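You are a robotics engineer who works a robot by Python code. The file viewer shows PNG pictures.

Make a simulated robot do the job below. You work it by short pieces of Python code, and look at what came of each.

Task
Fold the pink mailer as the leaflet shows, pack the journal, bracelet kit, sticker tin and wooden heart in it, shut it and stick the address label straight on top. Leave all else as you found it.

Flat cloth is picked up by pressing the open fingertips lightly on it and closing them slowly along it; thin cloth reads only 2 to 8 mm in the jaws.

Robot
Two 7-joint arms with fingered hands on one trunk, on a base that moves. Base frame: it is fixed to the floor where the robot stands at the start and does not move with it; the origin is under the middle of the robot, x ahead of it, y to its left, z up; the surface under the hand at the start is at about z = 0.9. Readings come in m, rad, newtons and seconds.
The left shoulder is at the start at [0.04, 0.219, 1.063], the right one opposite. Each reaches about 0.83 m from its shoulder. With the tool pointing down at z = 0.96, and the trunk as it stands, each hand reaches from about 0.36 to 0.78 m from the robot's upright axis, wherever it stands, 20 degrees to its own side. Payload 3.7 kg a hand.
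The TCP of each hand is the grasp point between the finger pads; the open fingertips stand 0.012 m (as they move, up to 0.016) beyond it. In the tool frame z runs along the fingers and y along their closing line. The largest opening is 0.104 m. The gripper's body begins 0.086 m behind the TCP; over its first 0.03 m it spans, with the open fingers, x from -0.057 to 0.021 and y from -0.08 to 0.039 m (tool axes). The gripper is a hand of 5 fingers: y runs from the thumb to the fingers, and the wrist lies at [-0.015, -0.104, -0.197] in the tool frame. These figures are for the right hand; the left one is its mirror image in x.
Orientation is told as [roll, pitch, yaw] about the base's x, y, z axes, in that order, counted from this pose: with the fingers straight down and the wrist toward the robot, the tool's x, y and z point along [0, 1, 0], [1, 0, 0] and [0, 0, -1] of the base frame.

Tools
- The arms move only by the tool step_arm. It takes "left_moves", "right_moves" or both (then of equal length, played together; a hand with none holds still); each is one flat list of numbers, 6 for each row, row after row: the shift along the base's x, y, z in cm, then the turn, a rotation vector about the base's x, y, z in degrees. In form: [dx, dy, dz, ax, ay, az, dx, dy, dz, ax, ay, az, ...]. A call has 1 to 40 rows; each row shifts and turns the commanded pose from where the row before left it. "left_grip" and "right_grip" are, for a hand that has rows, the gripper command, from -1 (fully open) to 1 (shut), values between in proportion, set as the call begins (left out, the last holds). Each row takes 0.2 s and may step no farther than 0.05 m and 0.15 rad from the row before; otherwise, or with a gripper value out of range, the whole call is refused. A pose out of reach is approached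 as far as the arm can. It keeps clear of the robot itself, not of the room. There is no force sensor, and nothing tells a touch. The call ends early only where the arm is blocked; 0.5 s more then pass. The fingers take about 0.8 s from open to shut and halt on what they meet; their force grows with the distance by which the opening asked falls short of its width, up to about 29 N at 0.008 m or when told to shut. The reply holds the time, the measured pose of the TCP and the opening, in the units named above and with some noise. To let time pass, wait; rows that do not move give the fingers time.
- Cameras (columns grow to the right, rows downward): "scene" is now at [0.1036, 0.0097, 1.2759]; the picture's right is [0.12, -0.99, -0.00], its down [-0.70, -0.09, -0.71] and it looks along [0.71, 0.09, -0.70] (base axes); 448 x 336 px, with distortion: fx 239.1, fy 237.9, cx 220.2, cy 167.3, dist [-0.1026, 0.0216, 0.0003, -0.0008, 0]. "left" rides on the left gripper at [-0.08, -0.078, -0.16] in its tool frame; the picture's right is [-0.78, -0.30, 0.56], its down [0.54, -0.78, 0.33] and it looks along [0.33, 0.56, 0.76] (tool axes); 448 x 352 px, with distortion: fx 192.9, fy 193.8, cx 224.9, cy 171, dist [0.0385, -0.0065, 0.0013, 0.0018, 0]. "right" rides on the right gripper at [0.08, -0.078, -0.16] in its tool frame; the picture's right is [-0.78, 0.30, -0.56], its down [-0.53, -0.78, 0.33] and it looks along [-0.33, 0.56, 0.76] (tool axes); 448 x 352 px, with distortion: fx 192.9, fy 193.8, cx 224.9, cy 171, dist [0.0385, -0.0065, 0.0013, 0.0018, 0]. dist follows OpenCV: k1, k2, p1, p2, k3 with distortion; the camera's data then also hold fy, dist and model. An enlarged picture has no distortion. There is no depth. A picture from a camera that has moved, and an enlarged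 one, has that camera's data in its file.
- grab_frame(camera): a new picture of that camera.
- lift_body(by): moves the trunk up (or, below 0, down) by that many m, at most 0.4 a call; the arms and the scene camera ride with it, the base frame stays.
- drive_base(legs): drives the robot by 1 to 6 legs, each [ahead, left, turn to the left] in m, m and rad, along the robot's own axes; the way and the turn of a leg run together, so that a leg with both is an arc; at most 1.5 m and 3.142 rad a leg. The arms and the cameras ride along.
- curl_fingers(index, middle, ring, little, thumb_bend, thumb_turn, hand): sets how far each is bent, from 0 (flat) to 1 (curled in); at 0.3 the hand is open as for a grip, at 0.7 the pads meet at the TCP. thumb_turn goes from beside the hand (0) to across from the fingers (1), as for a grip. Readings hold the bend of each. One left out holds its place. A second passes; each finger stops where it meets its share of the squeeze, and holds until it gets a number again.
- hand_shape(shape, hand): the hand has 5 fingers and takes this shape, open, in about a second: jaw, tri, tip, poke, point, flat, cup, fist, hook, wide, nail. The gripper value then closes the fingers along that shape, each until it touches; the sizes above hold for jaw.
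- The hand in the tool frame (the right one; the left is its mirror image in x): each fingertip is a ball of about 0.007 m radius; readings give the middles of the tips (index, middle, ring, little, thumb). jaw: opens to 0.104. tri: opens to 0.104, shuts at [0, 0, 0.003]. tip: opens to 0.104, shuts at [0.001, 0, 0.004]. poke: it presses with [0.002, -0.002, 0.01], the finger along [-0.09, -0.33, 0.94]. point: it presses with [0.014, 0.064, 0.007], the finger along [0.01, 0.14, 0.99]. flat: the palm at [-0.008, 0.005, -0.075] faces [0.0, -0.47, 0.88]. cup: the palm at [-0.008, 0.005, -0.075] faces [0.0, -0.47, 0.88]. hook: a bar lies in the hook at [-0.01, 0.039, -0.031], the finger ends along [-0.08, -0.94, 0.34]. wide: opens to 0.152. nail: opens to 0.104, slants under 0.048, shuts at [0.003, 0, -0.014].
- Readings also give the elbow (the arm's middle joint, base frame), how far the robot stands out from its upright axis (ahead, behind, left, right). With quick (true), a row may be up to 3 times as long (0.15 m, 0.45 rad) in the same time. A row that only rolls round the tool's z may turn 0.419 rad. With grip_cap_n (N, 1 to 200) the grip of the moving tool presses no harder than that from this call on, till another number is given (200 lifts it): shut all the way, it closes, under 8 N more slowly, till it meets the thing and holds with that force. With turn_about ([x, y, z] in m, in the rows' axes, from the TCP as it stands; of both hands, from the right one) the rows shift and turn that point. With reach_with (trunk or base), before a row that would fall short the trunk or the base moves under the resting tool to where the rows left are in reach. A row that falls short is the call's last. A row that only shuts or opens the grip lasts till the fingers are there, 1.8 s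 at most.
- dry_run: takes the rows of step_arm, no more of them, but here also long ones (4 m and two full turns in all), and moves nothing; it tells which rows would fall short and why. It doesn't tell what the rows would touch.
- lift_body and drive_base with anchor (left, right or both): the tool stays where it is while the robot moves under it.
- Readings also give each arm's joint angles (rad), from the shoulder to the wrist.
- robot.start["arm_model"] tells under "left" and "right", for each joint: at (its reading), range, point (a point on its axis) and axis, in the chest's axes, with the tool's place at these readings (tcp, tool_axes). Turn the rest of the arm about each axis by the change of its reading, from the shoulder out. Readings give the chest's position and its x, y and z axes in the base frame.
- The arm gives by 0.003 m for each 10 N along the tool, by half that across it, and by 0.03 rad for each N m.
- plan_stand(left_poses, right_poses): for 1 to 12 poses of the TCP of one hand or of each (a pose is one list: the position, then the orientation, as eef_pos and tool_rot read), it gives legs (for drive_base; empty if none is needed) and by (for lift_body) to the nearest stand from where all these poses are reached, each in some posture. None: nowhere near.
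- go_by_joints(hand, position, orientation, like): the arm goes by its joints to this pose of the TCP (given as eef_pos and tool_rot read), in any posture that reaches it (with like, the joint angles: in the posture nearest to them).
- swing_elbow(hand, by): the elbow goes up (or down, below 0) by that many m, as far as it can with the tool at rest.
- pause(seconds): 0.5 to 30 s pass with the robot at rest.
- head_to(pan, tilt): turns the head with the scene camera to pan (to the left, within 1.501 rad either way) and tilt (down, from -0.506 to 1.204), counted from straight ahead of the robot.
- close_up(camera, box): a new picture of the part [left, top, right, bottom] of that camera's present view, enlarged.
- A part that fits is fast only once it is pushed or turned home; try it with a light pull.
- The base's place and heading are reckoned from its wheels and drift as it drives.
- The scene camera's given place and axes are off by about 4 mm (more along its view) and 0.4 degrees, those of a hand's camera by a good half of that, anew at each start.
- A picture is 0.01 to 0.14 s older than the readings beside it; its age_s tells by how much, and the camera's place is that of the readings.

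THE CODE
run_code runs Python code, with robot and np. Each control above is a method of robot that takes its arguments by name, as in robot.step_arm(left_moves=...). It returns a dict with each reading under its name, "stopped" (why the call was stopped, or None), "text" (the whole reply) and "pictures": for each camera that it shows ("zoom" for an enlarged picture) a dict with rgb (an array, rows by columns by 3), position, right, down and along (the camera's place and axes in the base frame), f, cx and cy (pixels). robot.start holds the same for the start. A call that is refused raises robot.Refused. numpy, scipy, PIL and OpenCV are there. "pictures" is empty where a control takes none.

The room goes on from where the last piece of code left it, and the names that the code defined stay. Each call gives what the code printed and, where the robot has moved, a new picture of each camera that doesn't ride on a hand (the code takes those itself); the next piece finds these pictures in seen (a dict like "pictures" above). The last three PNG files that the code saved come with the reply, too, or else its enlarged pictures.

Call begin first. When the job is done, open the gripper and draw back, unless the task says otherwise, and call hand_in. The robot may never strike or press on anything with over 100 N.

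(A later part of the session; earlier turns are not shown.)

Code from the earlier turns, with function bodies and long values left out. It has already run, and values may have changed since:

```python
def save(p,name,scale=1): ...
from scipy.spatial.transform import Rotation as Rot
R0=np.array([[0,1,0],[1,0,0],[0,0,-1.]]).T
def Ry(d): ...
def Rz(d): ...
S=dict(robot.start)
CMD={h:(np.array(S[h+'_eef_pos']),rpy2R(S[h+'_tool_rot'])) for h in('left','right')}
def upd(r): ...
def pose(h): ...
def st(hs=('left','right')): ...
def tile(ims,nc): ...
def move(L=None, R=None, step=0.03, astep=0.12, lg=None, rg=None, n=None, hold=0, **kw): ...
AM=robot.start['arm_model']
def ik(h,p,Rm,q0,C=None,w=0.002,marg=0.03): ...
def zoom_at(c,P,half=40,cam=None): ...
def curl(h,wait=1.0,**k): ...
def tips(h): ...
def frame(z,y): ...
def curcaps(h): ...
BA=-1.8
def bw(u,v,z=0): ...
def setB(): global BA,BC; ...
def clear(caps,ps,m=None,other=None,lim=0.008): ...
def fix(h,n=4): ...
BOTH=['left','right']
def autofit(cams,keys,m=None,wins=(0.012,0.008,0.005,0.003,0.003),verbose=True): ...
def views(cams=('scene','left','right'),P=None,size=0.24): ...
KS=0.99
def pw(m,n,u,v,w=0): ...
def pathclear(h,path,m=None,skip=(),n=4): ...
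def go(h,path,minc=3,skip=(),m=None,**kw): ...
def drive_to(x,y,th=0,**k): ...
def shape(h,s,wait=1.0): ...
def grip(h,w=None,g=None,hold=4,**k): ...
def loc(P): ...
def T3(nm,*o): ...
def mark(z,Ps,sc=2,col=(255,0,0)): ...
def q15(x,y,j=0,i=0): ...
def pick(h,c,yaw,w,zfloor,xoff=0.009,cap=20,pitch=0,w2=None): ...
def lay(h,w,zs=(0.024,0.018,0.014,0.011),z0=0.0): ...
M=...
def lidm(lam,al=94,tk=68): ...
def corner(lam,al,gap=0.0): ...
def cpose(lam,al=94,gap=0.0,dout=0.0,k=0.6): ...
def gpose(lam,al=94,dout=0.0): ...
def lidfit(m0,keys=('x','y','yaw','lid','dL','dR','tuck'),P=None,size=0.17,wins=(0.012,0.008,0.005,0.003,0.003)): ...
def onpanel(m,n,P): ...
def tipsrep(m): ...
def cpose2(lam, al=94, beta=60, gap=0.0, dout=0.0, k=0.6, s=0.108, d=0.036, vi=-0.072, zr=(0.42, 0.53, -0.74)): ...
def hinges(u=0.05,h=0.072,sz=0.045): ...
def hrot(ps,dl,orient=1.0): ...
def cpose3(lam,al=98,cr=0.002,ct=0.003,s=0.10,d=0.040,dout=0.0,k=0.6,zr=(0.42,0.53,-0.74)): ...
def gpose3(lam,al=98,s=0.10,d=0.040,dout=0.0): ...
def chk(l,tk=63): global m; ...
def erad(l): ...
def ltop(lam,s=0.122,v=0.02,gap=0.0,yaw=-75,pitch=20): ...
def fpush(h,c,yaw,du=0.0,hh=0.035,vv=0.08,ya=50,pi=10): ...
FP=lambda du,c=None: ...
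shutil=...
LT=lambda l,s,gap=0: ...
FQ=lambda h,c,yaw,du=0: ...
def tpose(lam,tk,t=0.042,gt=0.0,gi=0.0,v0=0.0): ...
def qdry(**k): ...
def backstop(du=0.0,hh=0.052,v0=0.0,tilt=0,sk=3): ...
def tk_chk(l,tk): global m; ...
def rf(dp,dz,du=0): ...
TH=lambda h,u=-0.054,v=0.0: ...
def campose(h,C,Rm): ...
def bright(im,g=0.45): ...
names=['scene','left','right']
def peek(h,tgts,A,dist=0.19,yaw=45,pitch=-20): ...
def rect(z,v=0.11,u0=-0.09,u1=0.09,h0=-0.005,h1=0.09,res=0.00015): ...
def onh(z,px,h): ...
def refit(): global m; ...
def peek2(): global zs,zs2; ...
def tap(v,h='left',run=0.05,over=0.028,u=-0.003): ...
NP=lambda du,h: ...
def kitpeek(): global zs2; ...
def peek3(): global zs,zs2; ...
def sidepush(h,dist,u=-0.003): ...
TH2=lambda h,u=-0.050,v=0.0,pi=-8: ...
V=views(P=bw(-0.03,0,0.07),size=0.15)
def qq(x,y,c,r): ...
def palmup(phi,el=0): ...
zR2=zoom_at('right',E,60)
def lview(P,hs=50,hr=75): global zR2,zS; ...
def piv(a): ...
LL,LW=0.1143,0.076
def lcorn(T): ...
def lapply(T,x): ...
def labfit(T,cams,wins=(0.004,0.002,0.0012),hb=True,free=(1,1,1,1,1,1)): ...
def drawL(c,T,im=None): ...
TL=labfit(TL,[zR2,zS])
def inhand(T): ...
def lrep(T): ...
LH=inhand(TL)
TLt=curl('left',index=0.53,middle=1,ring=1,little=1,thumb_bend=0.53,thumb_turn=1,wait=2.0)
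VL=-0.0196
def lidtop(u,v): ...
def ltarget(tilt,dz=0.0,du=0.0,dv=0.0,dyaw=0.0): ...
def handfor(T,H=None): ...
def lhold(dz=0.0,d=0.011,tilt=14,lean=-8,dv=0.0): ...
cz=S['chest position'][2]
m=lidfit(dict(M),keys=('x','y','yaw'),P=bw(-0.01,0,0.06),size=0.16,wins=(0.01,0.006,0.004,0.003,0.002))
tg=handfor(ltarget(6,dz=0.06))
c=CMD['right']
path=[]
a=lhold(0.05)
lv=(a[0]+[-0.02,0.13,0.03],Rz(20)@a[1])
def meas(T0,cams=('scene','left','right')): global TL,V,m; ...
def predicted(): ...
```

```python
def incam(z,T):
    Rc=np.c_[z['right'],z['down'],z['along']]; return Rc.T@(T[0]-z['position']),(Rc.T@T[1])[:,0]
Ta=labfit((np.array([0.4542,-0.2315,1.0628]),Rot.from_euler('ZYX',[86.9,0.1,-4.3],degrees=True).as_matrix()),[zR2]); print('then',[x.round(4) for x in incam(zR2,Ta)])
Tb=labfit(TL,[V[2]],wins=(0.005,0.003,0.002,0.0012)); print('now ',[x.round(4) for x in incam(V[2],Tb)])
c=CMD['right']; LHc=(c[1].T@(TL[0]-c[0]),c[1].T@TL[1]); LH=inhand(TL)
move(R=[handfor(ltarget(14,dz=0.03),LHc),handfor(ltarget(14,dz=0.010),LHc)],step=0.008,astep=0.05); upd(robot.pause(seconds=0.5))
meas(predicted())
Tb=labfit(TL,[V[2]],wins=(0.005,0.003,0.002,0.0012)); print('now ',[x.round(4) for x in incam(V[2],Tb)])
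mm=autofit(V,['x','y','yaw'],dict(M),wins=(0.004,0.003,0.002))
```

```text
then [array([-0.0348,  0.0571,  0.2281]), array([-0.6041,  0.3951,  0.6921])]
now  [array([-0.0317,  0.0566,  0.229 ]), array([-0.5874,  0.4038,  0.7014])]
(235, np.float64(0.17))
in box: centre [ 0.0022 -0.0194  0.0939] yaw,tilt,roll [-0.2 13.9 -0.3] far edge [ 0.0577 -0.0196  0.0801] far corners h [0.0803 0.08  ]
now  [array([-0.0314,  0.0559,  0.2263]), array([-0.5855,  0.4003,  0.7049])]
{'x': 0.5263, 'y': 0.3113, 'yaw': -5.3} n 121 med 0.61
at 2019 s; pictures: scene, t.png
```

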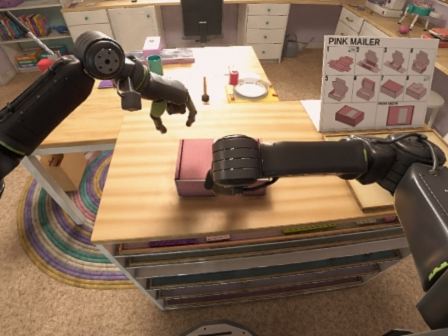

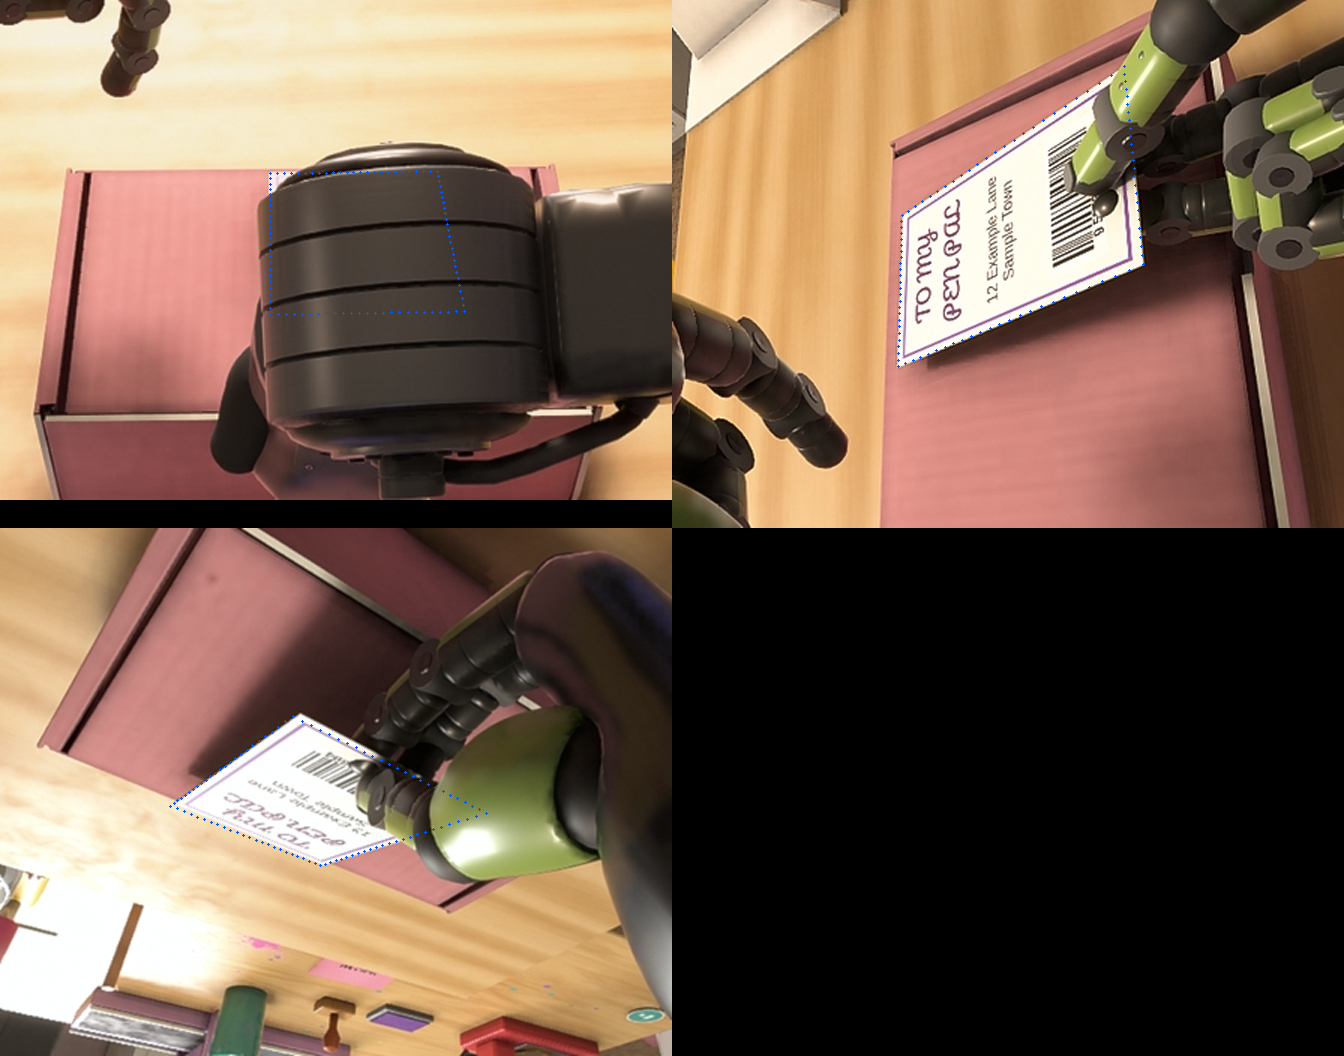

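```python
c=CMD['right']; LHc=(c[1].T@(TL[0]-c[0]),c[1].T@TL[1]); LH=inhand(TL)
pl=[lhold(0.045,dv=0.05),lhold(0.035),lhold(0.022)]
print(pathclear('left',pl),qdry(L=pl+[lhold(-0.005)]))
go('left',pl,step=0.015,minc=8); fix(['left'],3); move(L=lhold(0.022),step=0.005)
move(R=handfor(ltarget(14,dz=0.004,dyaw=-0.2),LHc),step=0.003); upd(robot.pause(seconds=0.5))
meas(predicted()); print('left tips',[loc(t).round(4) for t in tips('left')[[0,4]]])
```

```text
(25, 'lid:t4', 2) (True, 'every row is in reach\n')
fix left [-0.4 -2.2  1.2]
(244, np.float64(0.3))
in box: centre [ 0.002  -0.0177  0.0856] yaw,tilt,roll [-0.6 13.3  0.1] far edge [ 0.0576 -0.0183  0.0725] far corners h [0.0724 0.0725]
left tips [array([ 0.0465, -0.0478,  0.1014]), array([0.0465, 0.0109, 0.1013])]
at 2026 s; pictures: scene, t.png
```

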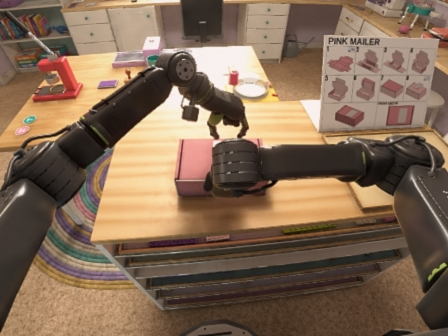

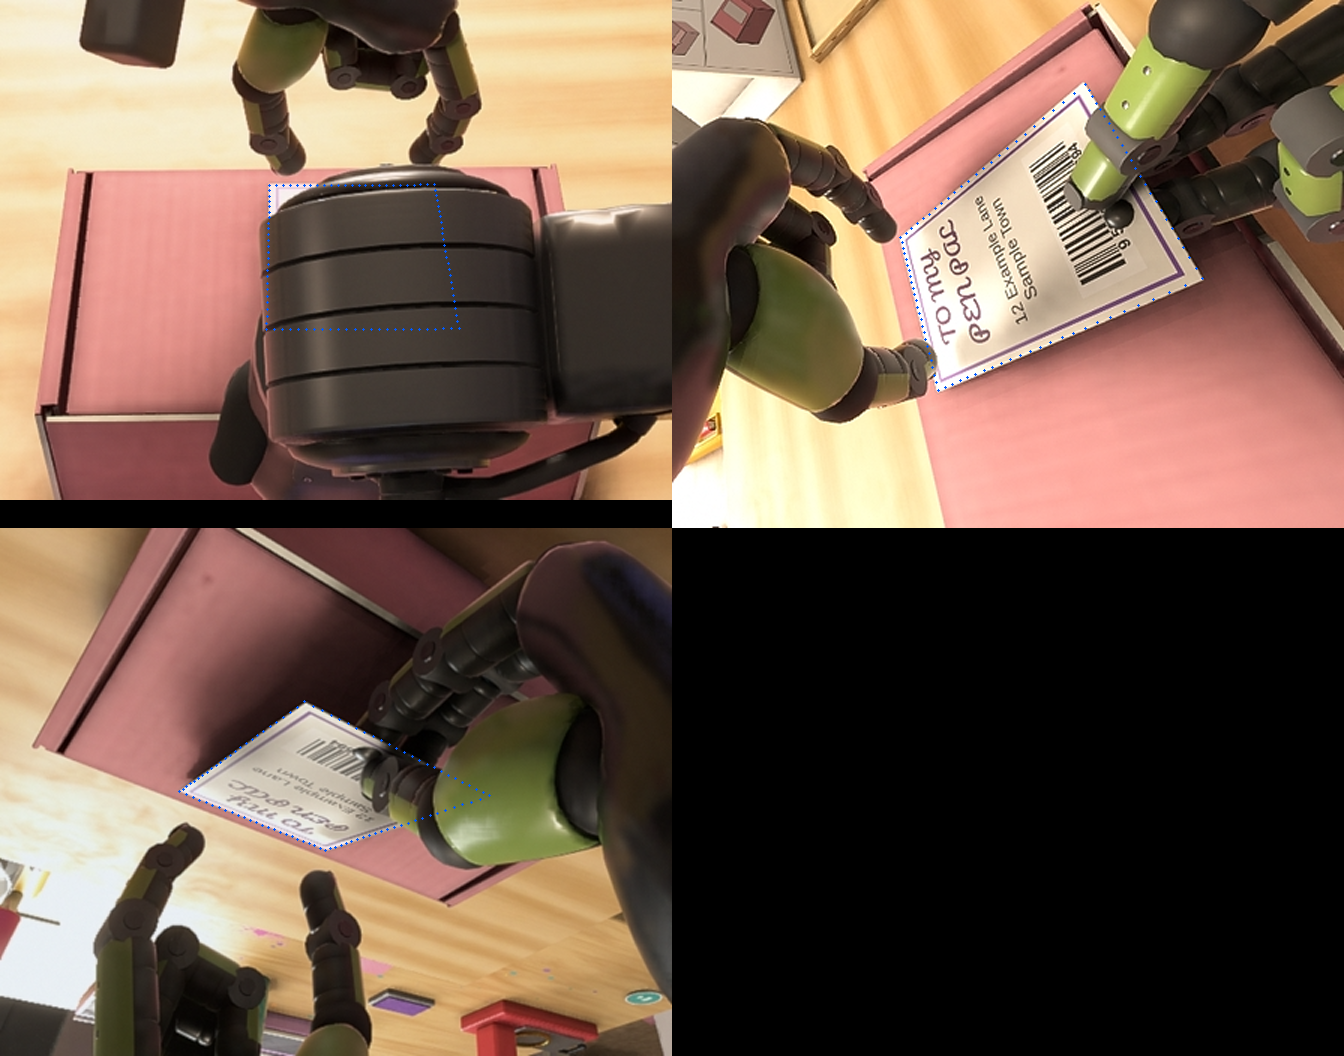

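```python
move(R=(CMD['right'][0]+[0,-0.0005,-0.0035],None),step=0.002)
move(L=lhold(0.008,d=0.012),step=0.004)
for dz in(0.003,0.0,-0.0025):
    move(L=lhold(dz,d=0.012),step=0.002); upd(robot.pause(seconds=0.5)); print(dz,((pose('left')[0]-CMD['left'][0])*1000).round(1),[loc(t).round(4) for t in tips('left')[[0,4]]])
meas(TL)
```

```text
0.003 [ 1.1 -0.1 -0.6] [array([ 0.0463, -0.049 ,  0.083 ]), array([0.0463, 0.0097, 0.0829])]
0.0 [ 0.2 -0.3  1.3] [array([ 0.0454, -0.0493,  0.0818]), array([0.0454, 0.0089, 0.0804])]
  err left [0.7 0.6 4.1] 0.3
-0.0025 [ 0.8 -0.5  3.5] [array([ 0.0459, -0.0494,  0.0812]), array([0.0454, 0.0092, 0.0812])]
(227, np.float64(0.24))
in box: centre [-0.0003 -0.0189  0.0816] yaw,tilt,roll [-0.6 14.9 -0.1] far edge [ 0.0549 -0.0195  0.067 ] far corners h [0.067  0.0669]
at 2032 s; pictures: scene, t.png
```

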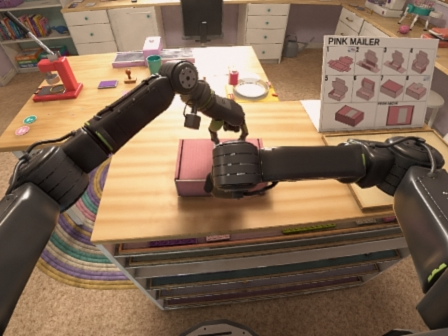

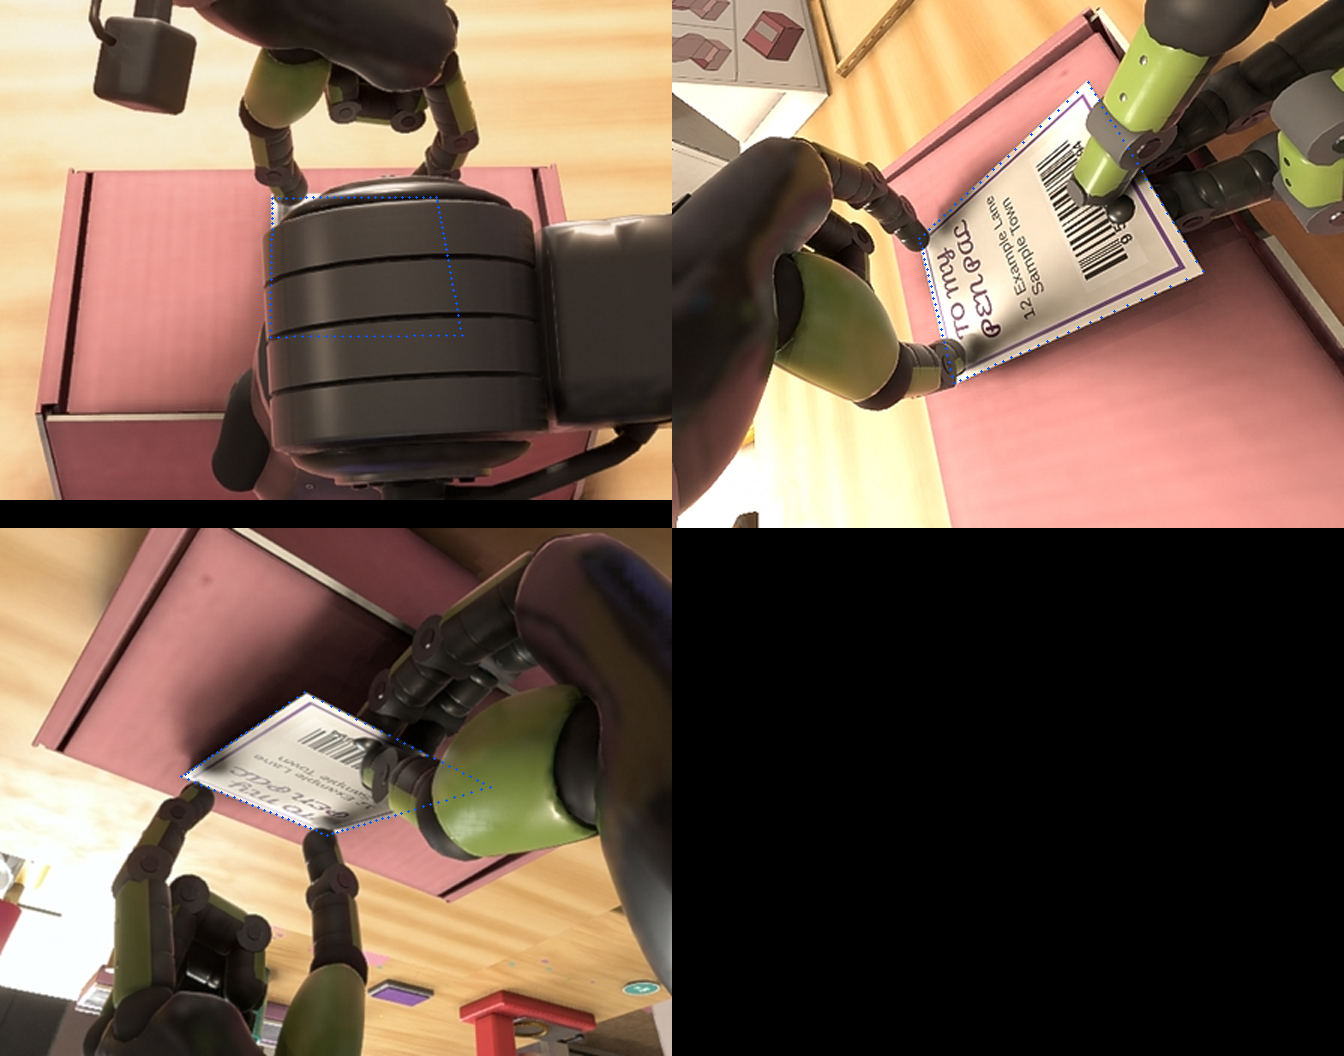

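```python
tl=tips('left')[[0,4]]; Pm=tl.mean(0)-[0,0,0.006]
za=zoom_at('right',Pm,36); zb=zoom_at('left',Pm,45); zc=zoom_at('scene',tl[1],19)
save(tile([mark(za,tl),mark(zb,tl),mark(zc,tl)],2),'t.png',0.8)
```

```text
at 2032 s; pictures: t.png
```

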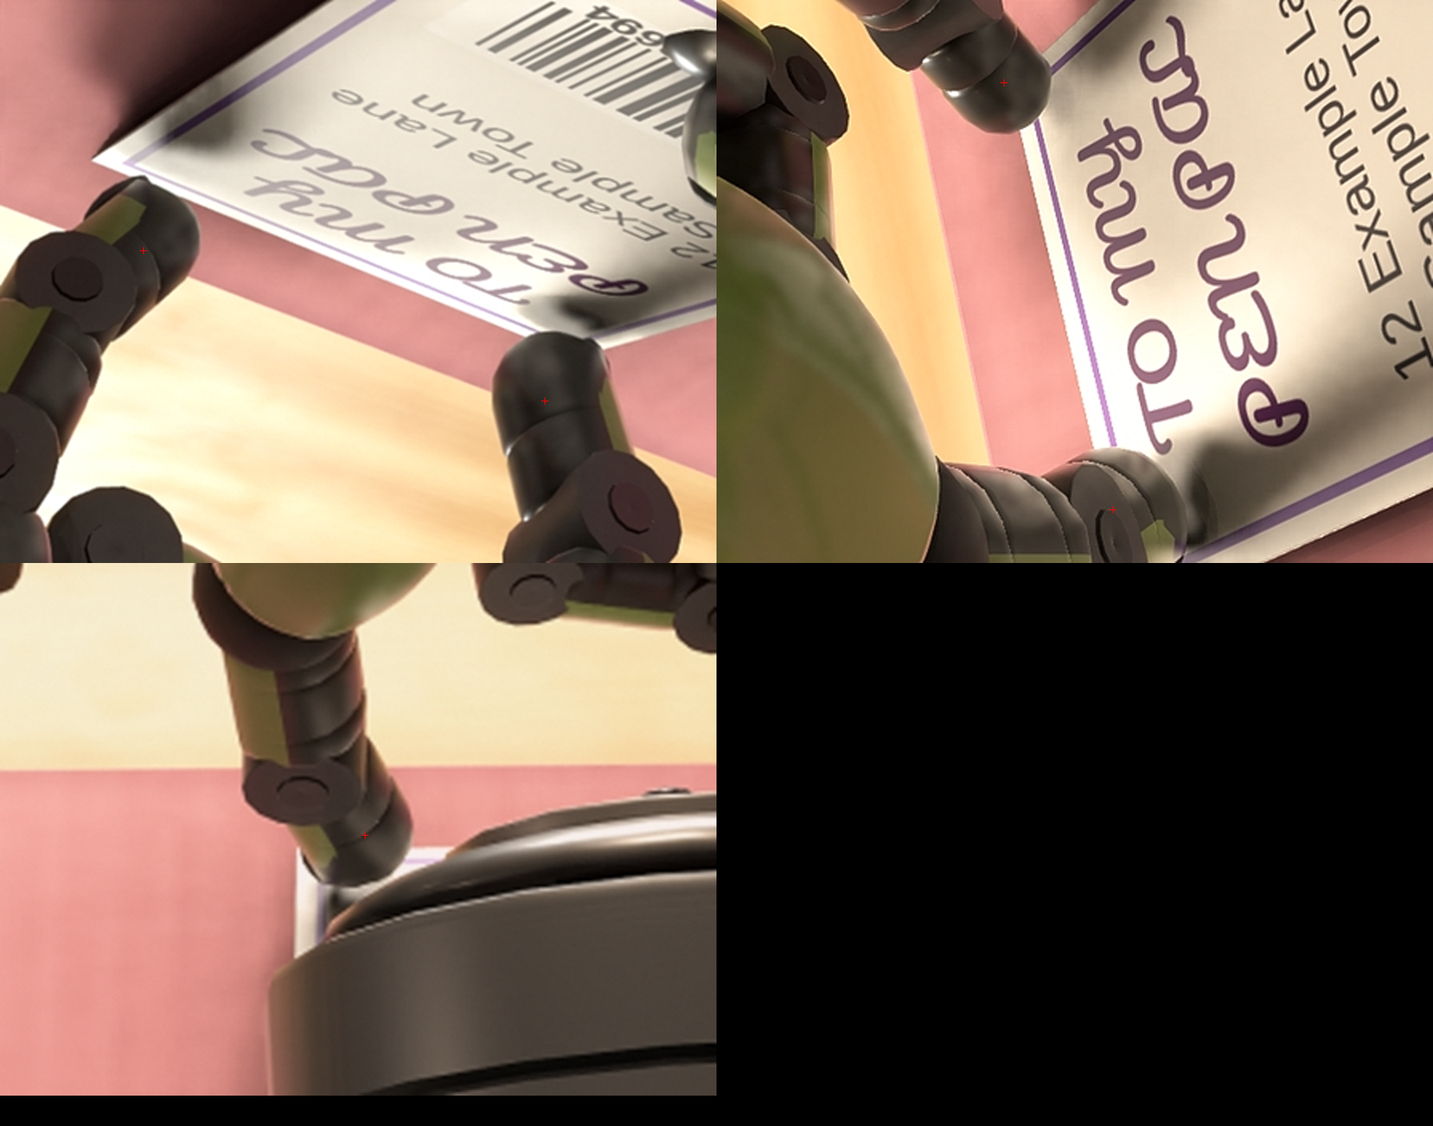

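```python
upd(robot.curl_fingers(hand='right',thumb_bend=0.56)); upd(robot.pause(seconds=1)); print(S['right_fingertips'])
meas(TL); shutil.copy('t.png','t2.png')
eu=Rz(BA)@np.array([1,0,0.]); c=CMD['right']
move(R=(c[0]-eu*0.012+[0,0,-0.001],None),L=lhold(-0.003,d=0.012),step=0.002)
move(R=(c[0]-eu*0.030+[0,0,-0.001],None),L=lhold(-0.004,d=0.012),step=0.002); upd(robot.pause(seconds=1))
meas(ltarget(-2.9,dz=-0.001,du=-0.001)); print(((pose('left')[0]-CMD['left'][0])*1000).round(1),[loc(t).round(4) for t in tips('left')[[0,4]]])
```

```text
[[0.0089, 0.0023, 0.0032], [-0.0094, 0.0048, 0.003], [-0.0247, -0.0044, -0.0656], [-0.0365, -0.0069, -0.0709], [-0.0012, -0.0244, 0.0024]]
(217, np.float64(0.21))
in box: centre [-0.0047 -0.0226  0.0811] yaw,tilt,roll [ 0.7 18.1 -1.3] far edge [ 0.0496 -0.0219  0.0634] far corners h [0.0642 0.0626]
(123, np.float64(0.45))
in box: centre [ 0.0016 -0.02    0.0656] yaw,tilt,roll [-5.2  0.8 -5.7] far edge [ 0.0585 -0.0251  0.0648] far corners h [0.0686 0.0611]
[-0.6  0.4  2.9] [array([ 0.0439, -0.0496,  0.0795]), array([0.044 , 0.0105, 0.0785])]
at 2040 s; pictures: scene, t2.png, t.png
```

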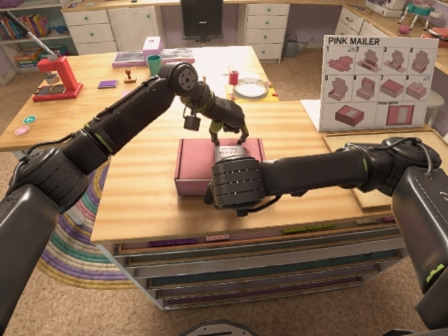

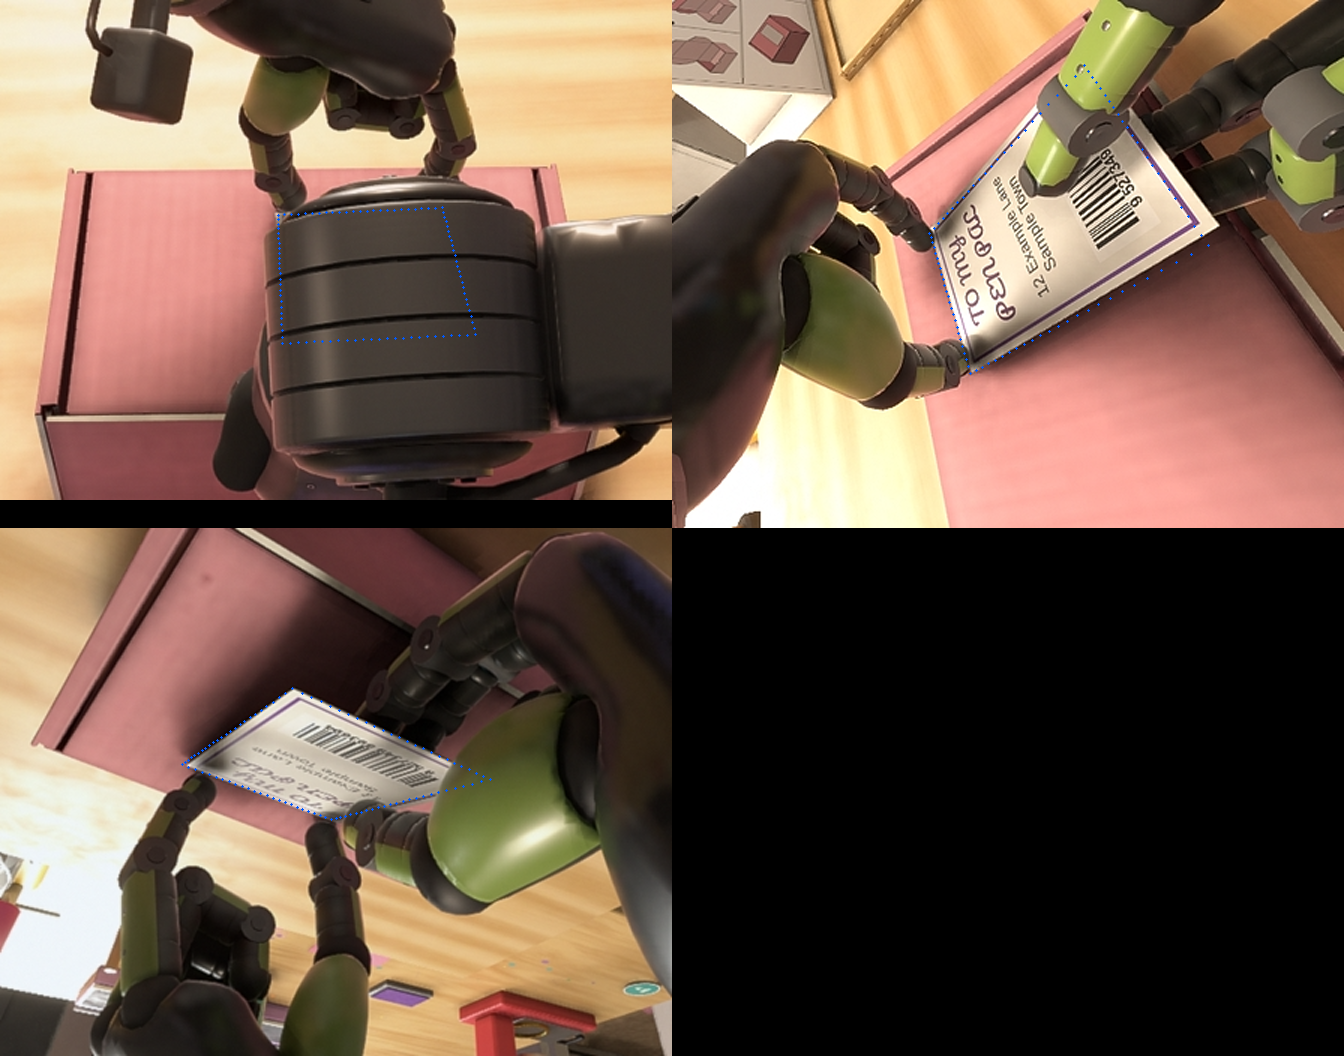

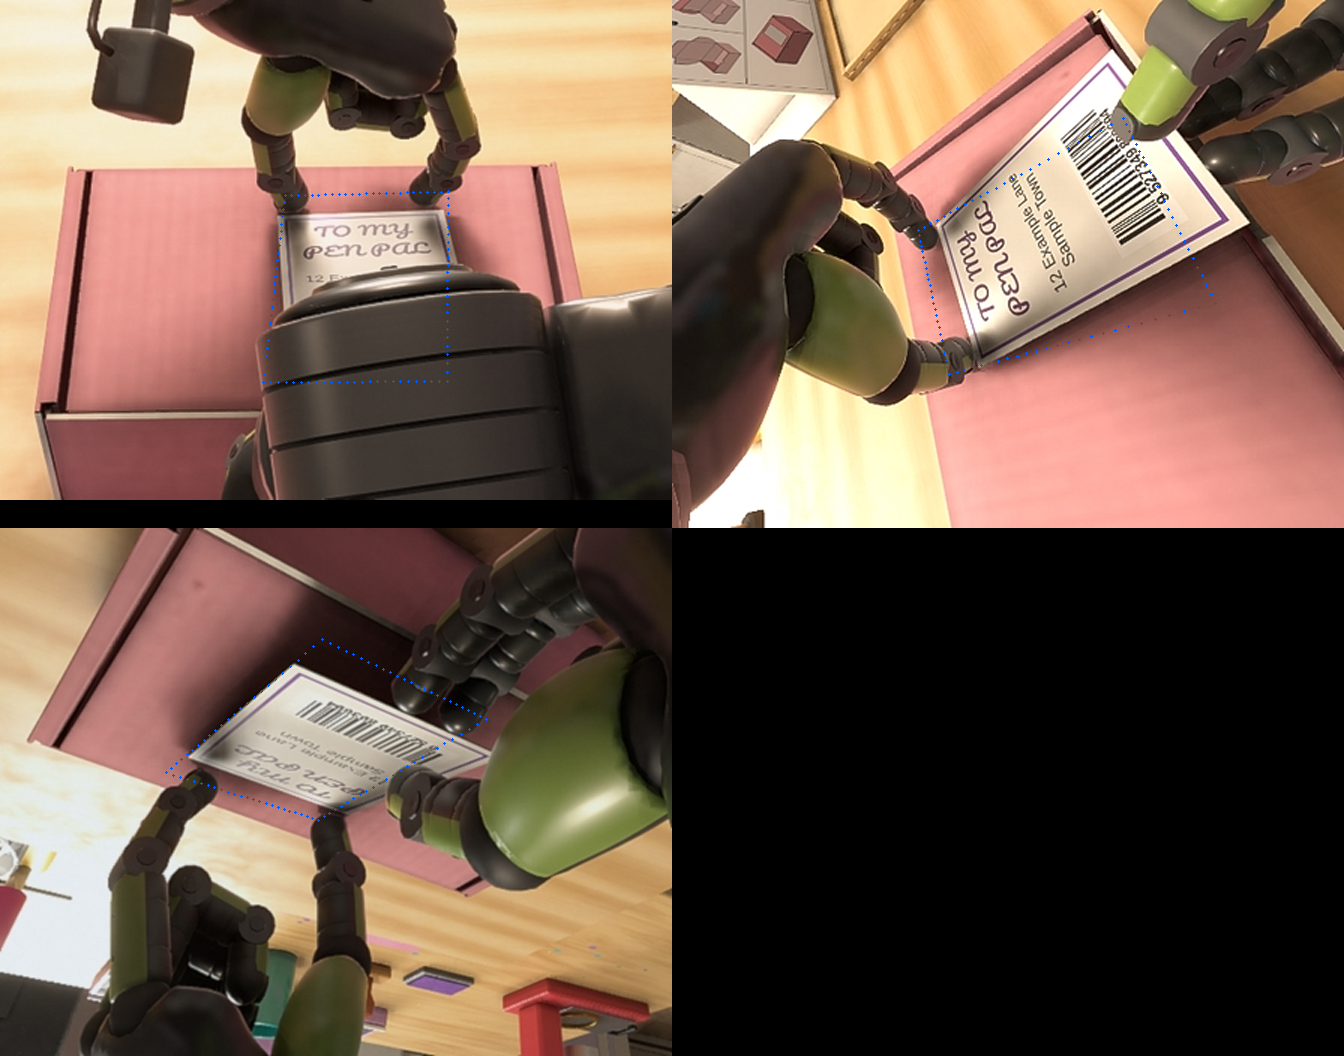

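```python
meas(ltarget(19,dz=-0.004,du=-0.011,dv=-0.003)); print([loc(c).round(4) for c in lcorn(TL)])
print('right tips',[loc(t).round(4) for t in tips('right')[[0,1,4]]],'left',[loc(t).round(4) for t in tips('left')[[0,4]]])
print('in label frame',[(TL[1].T@(t-TL[0])).round(4) for t in list(tips('right')[[0,1]])+list(tips('left')[[0,4]])])
mm=autofit(V,['x','y','yaw'],dict(M),wins=(0.004,0.003,0.002))
```

```text
(296, np.float64(0.31))
in box: centre [-0.0102 -0.024   0.0791] yaw,tilt,roll [ 1.9 15.  -1.2] far edge [ 0.045  -0.0222  0.0643] far corners h [0.0651 0.0635]
[array([ 0.0465, -0.0601,  0.0651]), array([-0.0639, -0.0638,  0.0946]), array([-0.0669,  0.0121,  0.093 ]), array([0.0435, 0.0158, 0.0635])]
right tips [array([-0.0743, -0.0262,  0.0911]), array([-0.0748, -0.0077,  0.0905]), array([-0.066 , -0.0187,  0.1174])] left [array([ 0.0439, -0.0496,  0.0795]), array([0.044 , 0.0105, 0.0785])]
in label frame [array([-0.065 ,  0.0001, -0.0049]), array([-0.0648,  0.0186, -0.0051]), array([ 0.0513, -0.0277,  0.0136]), array([0.0536, 0.0324, 0.0144])]
{'x': 0.5262, 'y': 0.3108, 'yaw': -5.4} n 122 med 0.61
at 2040 s; pictures: t.png
```

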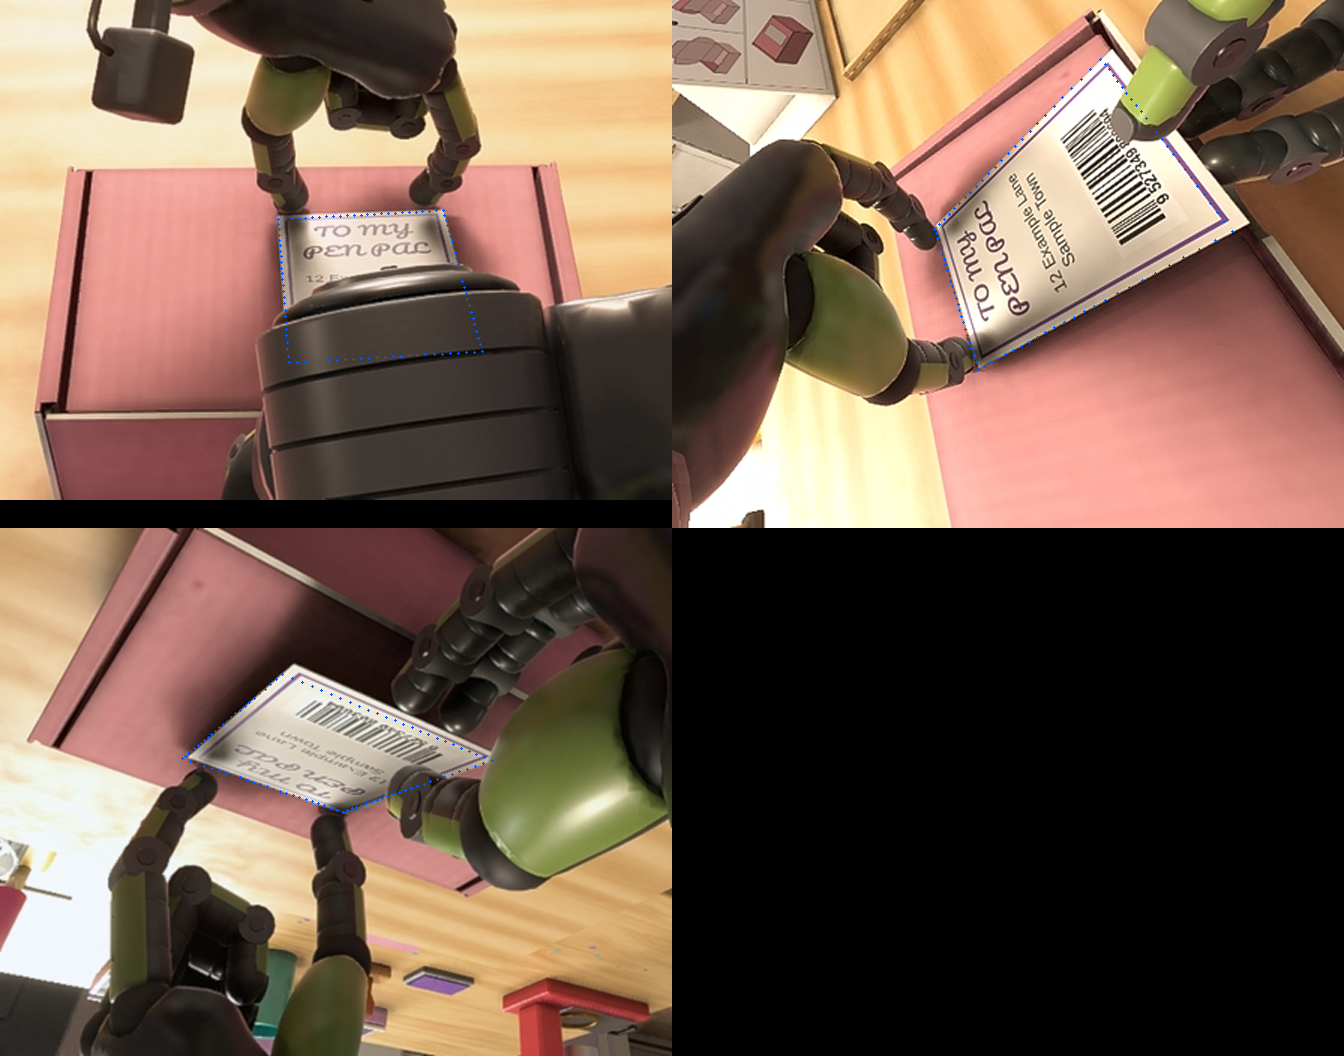

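```python
c=CMD['right']
move(R=(c[0]+eu*0.019+[0,0,-0.002],None),L=lhold(-0.002,d=0.012),step=0.002); upd(robot.pause(seconds=0.5))
meas(TL); shutil.copy('t.png','t2.png')
print('in label frame',[(TL[1].T@(t-TL[0])).round(4) for t in list(tips('right')[[0,1,4]])+list(tips('left')[[0,4]])])
```

```text
(279, np.float64(0.25))
in box: centre [-0.012  -0.0242  0.0818] yaw,tilt,roll [ 2.3 14.9 -2. ] far edge [ 0.0432 -0.022   0.0671] far corners h [0.0684 0.0658]
in label frame [array([-0.0442,  0.0002, -0.0029]), array([-0.044 ,  0.0186, -0.0028]), array([-0.0428,  0.0064,  0.025 ]), array([ 0.0557, -0.0274,  0.0094]), array([0.0578, 0.0318, 0.0121])]
at 2043 s; pictures: scene, t.png, t2.png
```

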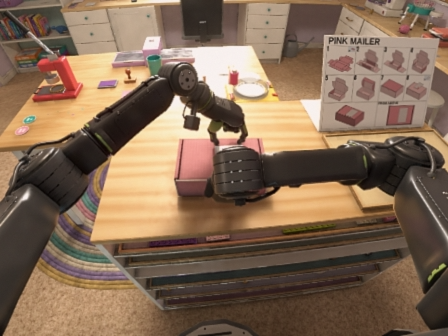

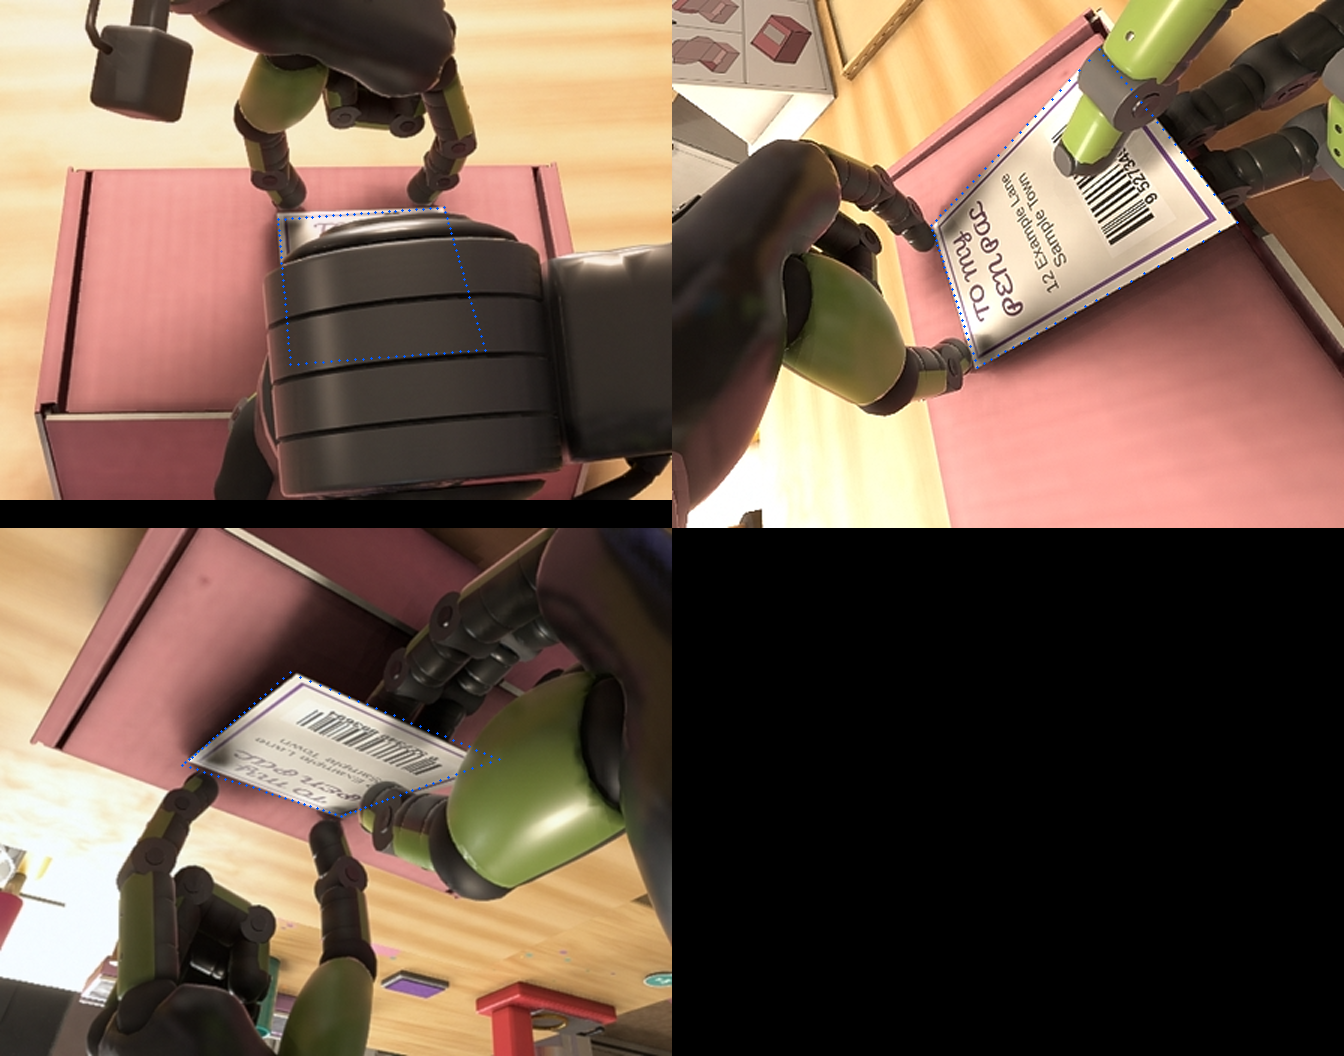

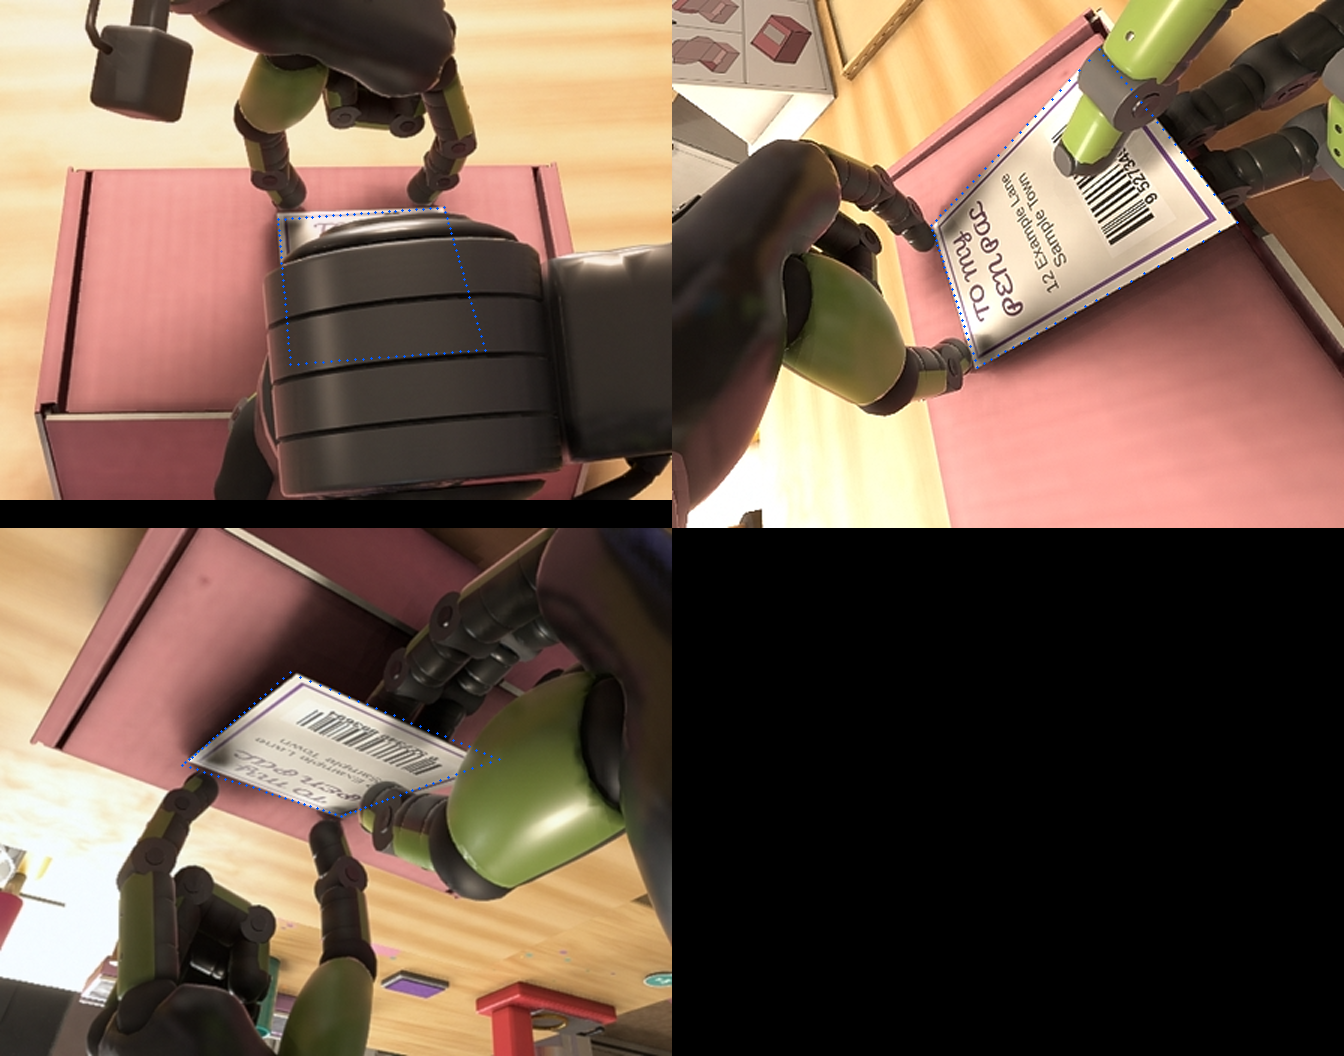

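```python
ev=Rz(BA)@np.array([0,1,0.]); c=CMD['right']
move(R=(c[0]-ev*0.008+[0,0,-0.0005],None),step=0.002)
upd(robot.curl_fingers(hand='right',thumb_bend=0.64)); print(S['right_fingertips'])
grip('right',g=1,hold=6,grip_cap_n=8); upd(robot.pause(seconds=0.7)); print(S['right_fingertips'],S['right_shape'])
move(L=(CMD['left'][0]+eu*0.003+[0,0,0.016],None),step=0.003)
move(R=(CMD['right'][0]+[0,0,0.008],None),step=0.002); upd(robot.pause(seconds=0.7))
meas((TL[0]+[0,0,0.008],TL[1])); lrep(TL)
```

```text
[[0.0089, 0.0023, 0.0032], [-0.0094, 0.0048, 0.003], [-0.0247, -0.0044, -0.0656], [-0.0365, -0.0069, -0.0709], [-0.0009, -0.0167, 0.0027]]
[[0.0089, 0.0007, 0.0042], [-0.0078, 0.0022, 0.0037], [-0.0245, -0.0052, -0.0653], [-0.0376, -0.0052, -0.071], [-0.0002, -0.009, 0.0028]] tri
(264, np.float64(0.2))
in box: centre [-0.0126 -0.0286  0.0907] yaw,tilt,roll [ 6.9 14.1  2.9] far edge [ 0.0424 -0.022   0.0767] far corners h [0.0749 0.0785]
label [0.5101 0.2846 0.9927] yaw,pitch(+=far end down),roll [ 2.1 14.1  2.9] in hand [ 0.0021 -0.0054  0.0458] [-0.11  -0.076  0.991] [-0.075 -0.994 -0.084]
at 2051 s; pictures: scene, t.png
```

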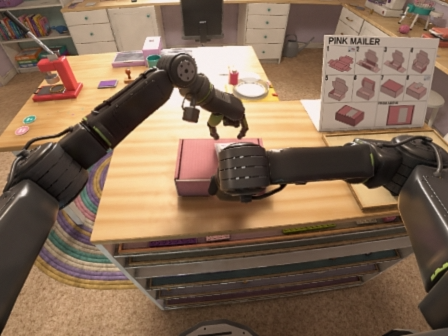

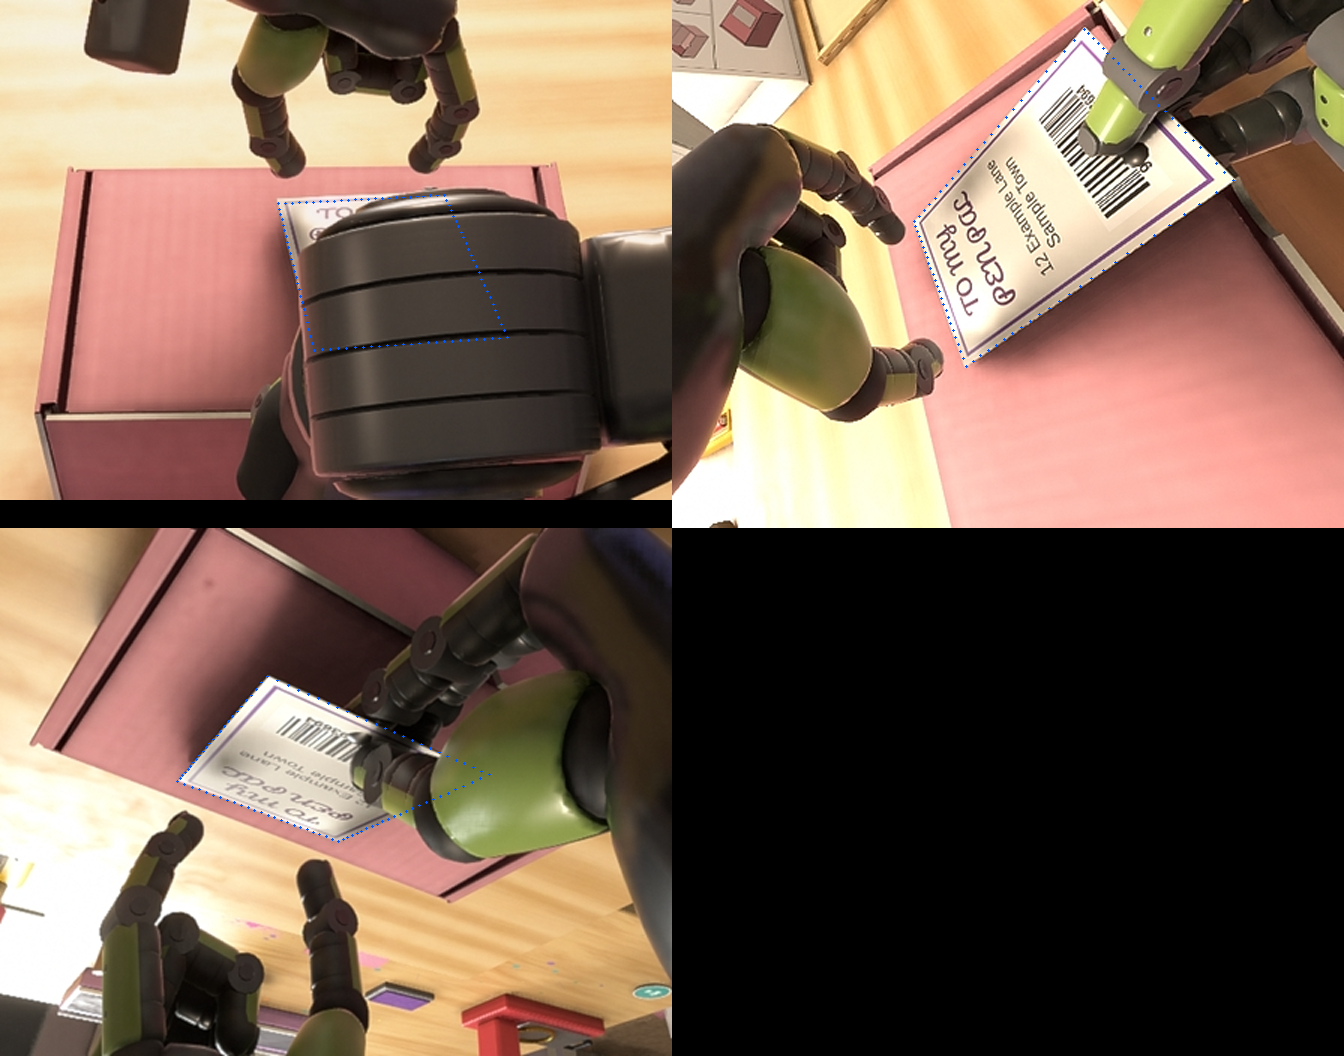

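```python
print(M); st()
```

```text
{'F': 89.40974478263894, 'B': 92.28162894229665, 'lid': 90.63194405273953, 'tuck': 90, 'dL': 88, 'dR': 88, 'eFL': 90, 'eFR': 90, 'eBL': 90, 'eBR': 90, 'sL': 92.58388064499849, 'sR': 91.06747345017303, 'rL': 90, 'rR': 90, 'iL': 90, 'iR': 90, 'x': 0.5250183373953311, 'y': 0.3120058589943147, 'yaw': -4.801884975418853, 'z': 0.9027, 'tp': 0.0, 'tr': 0.0}
left [0.5742 0.2892 1.001 ] [  8.1  -1.6 -88.2] w 0.045 elb [0.3487, 0.6026, 1.1387] q [1.297, 0.103, -1.101, 1.058, 1.449, -1.197, -0.768]
right [0.4654 0.2903 1.0028] [-15.9  70.  159.2] w 0.0 elb [0.3115, 0.0144, 1.142] q [1.283, 0.497, -1.457, 2.183, -2.398, 1.698, 1.707]
t 2051.0 stopped None base [-0.0016, 0.3688, -0.004] chest [0.0039, 0.3703, 1.2157]
at 2051 s; pictures: none, as the robot has not moved
```

```python
c=CMD['right']; LHc=(c[1].T@(TL[0]-c[0]),c[1].T@TL[1]); LH=inhand(TL)
meas(predicted())
g=[robot.grab_frame(camera=n)['pictures'][n] for n in names]
save(tile([x['rgb'] for x in g],2),'raw.png')
print(BA, VL, LL, LW)
```

```text
(263, np.float64(0.18))
in box: centre [-0.0129 -0.0287  0.0909] yaw,tilt,roll [ 6.9 14.1  2.7] far edge [ 0.0421 -0.0221  0.0769] far corners h [0.0752 0.0786]
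-4.801884975418853 -0.0196 0.1143 0.076
at 2051 s; pictures: t.png, raw.png
```

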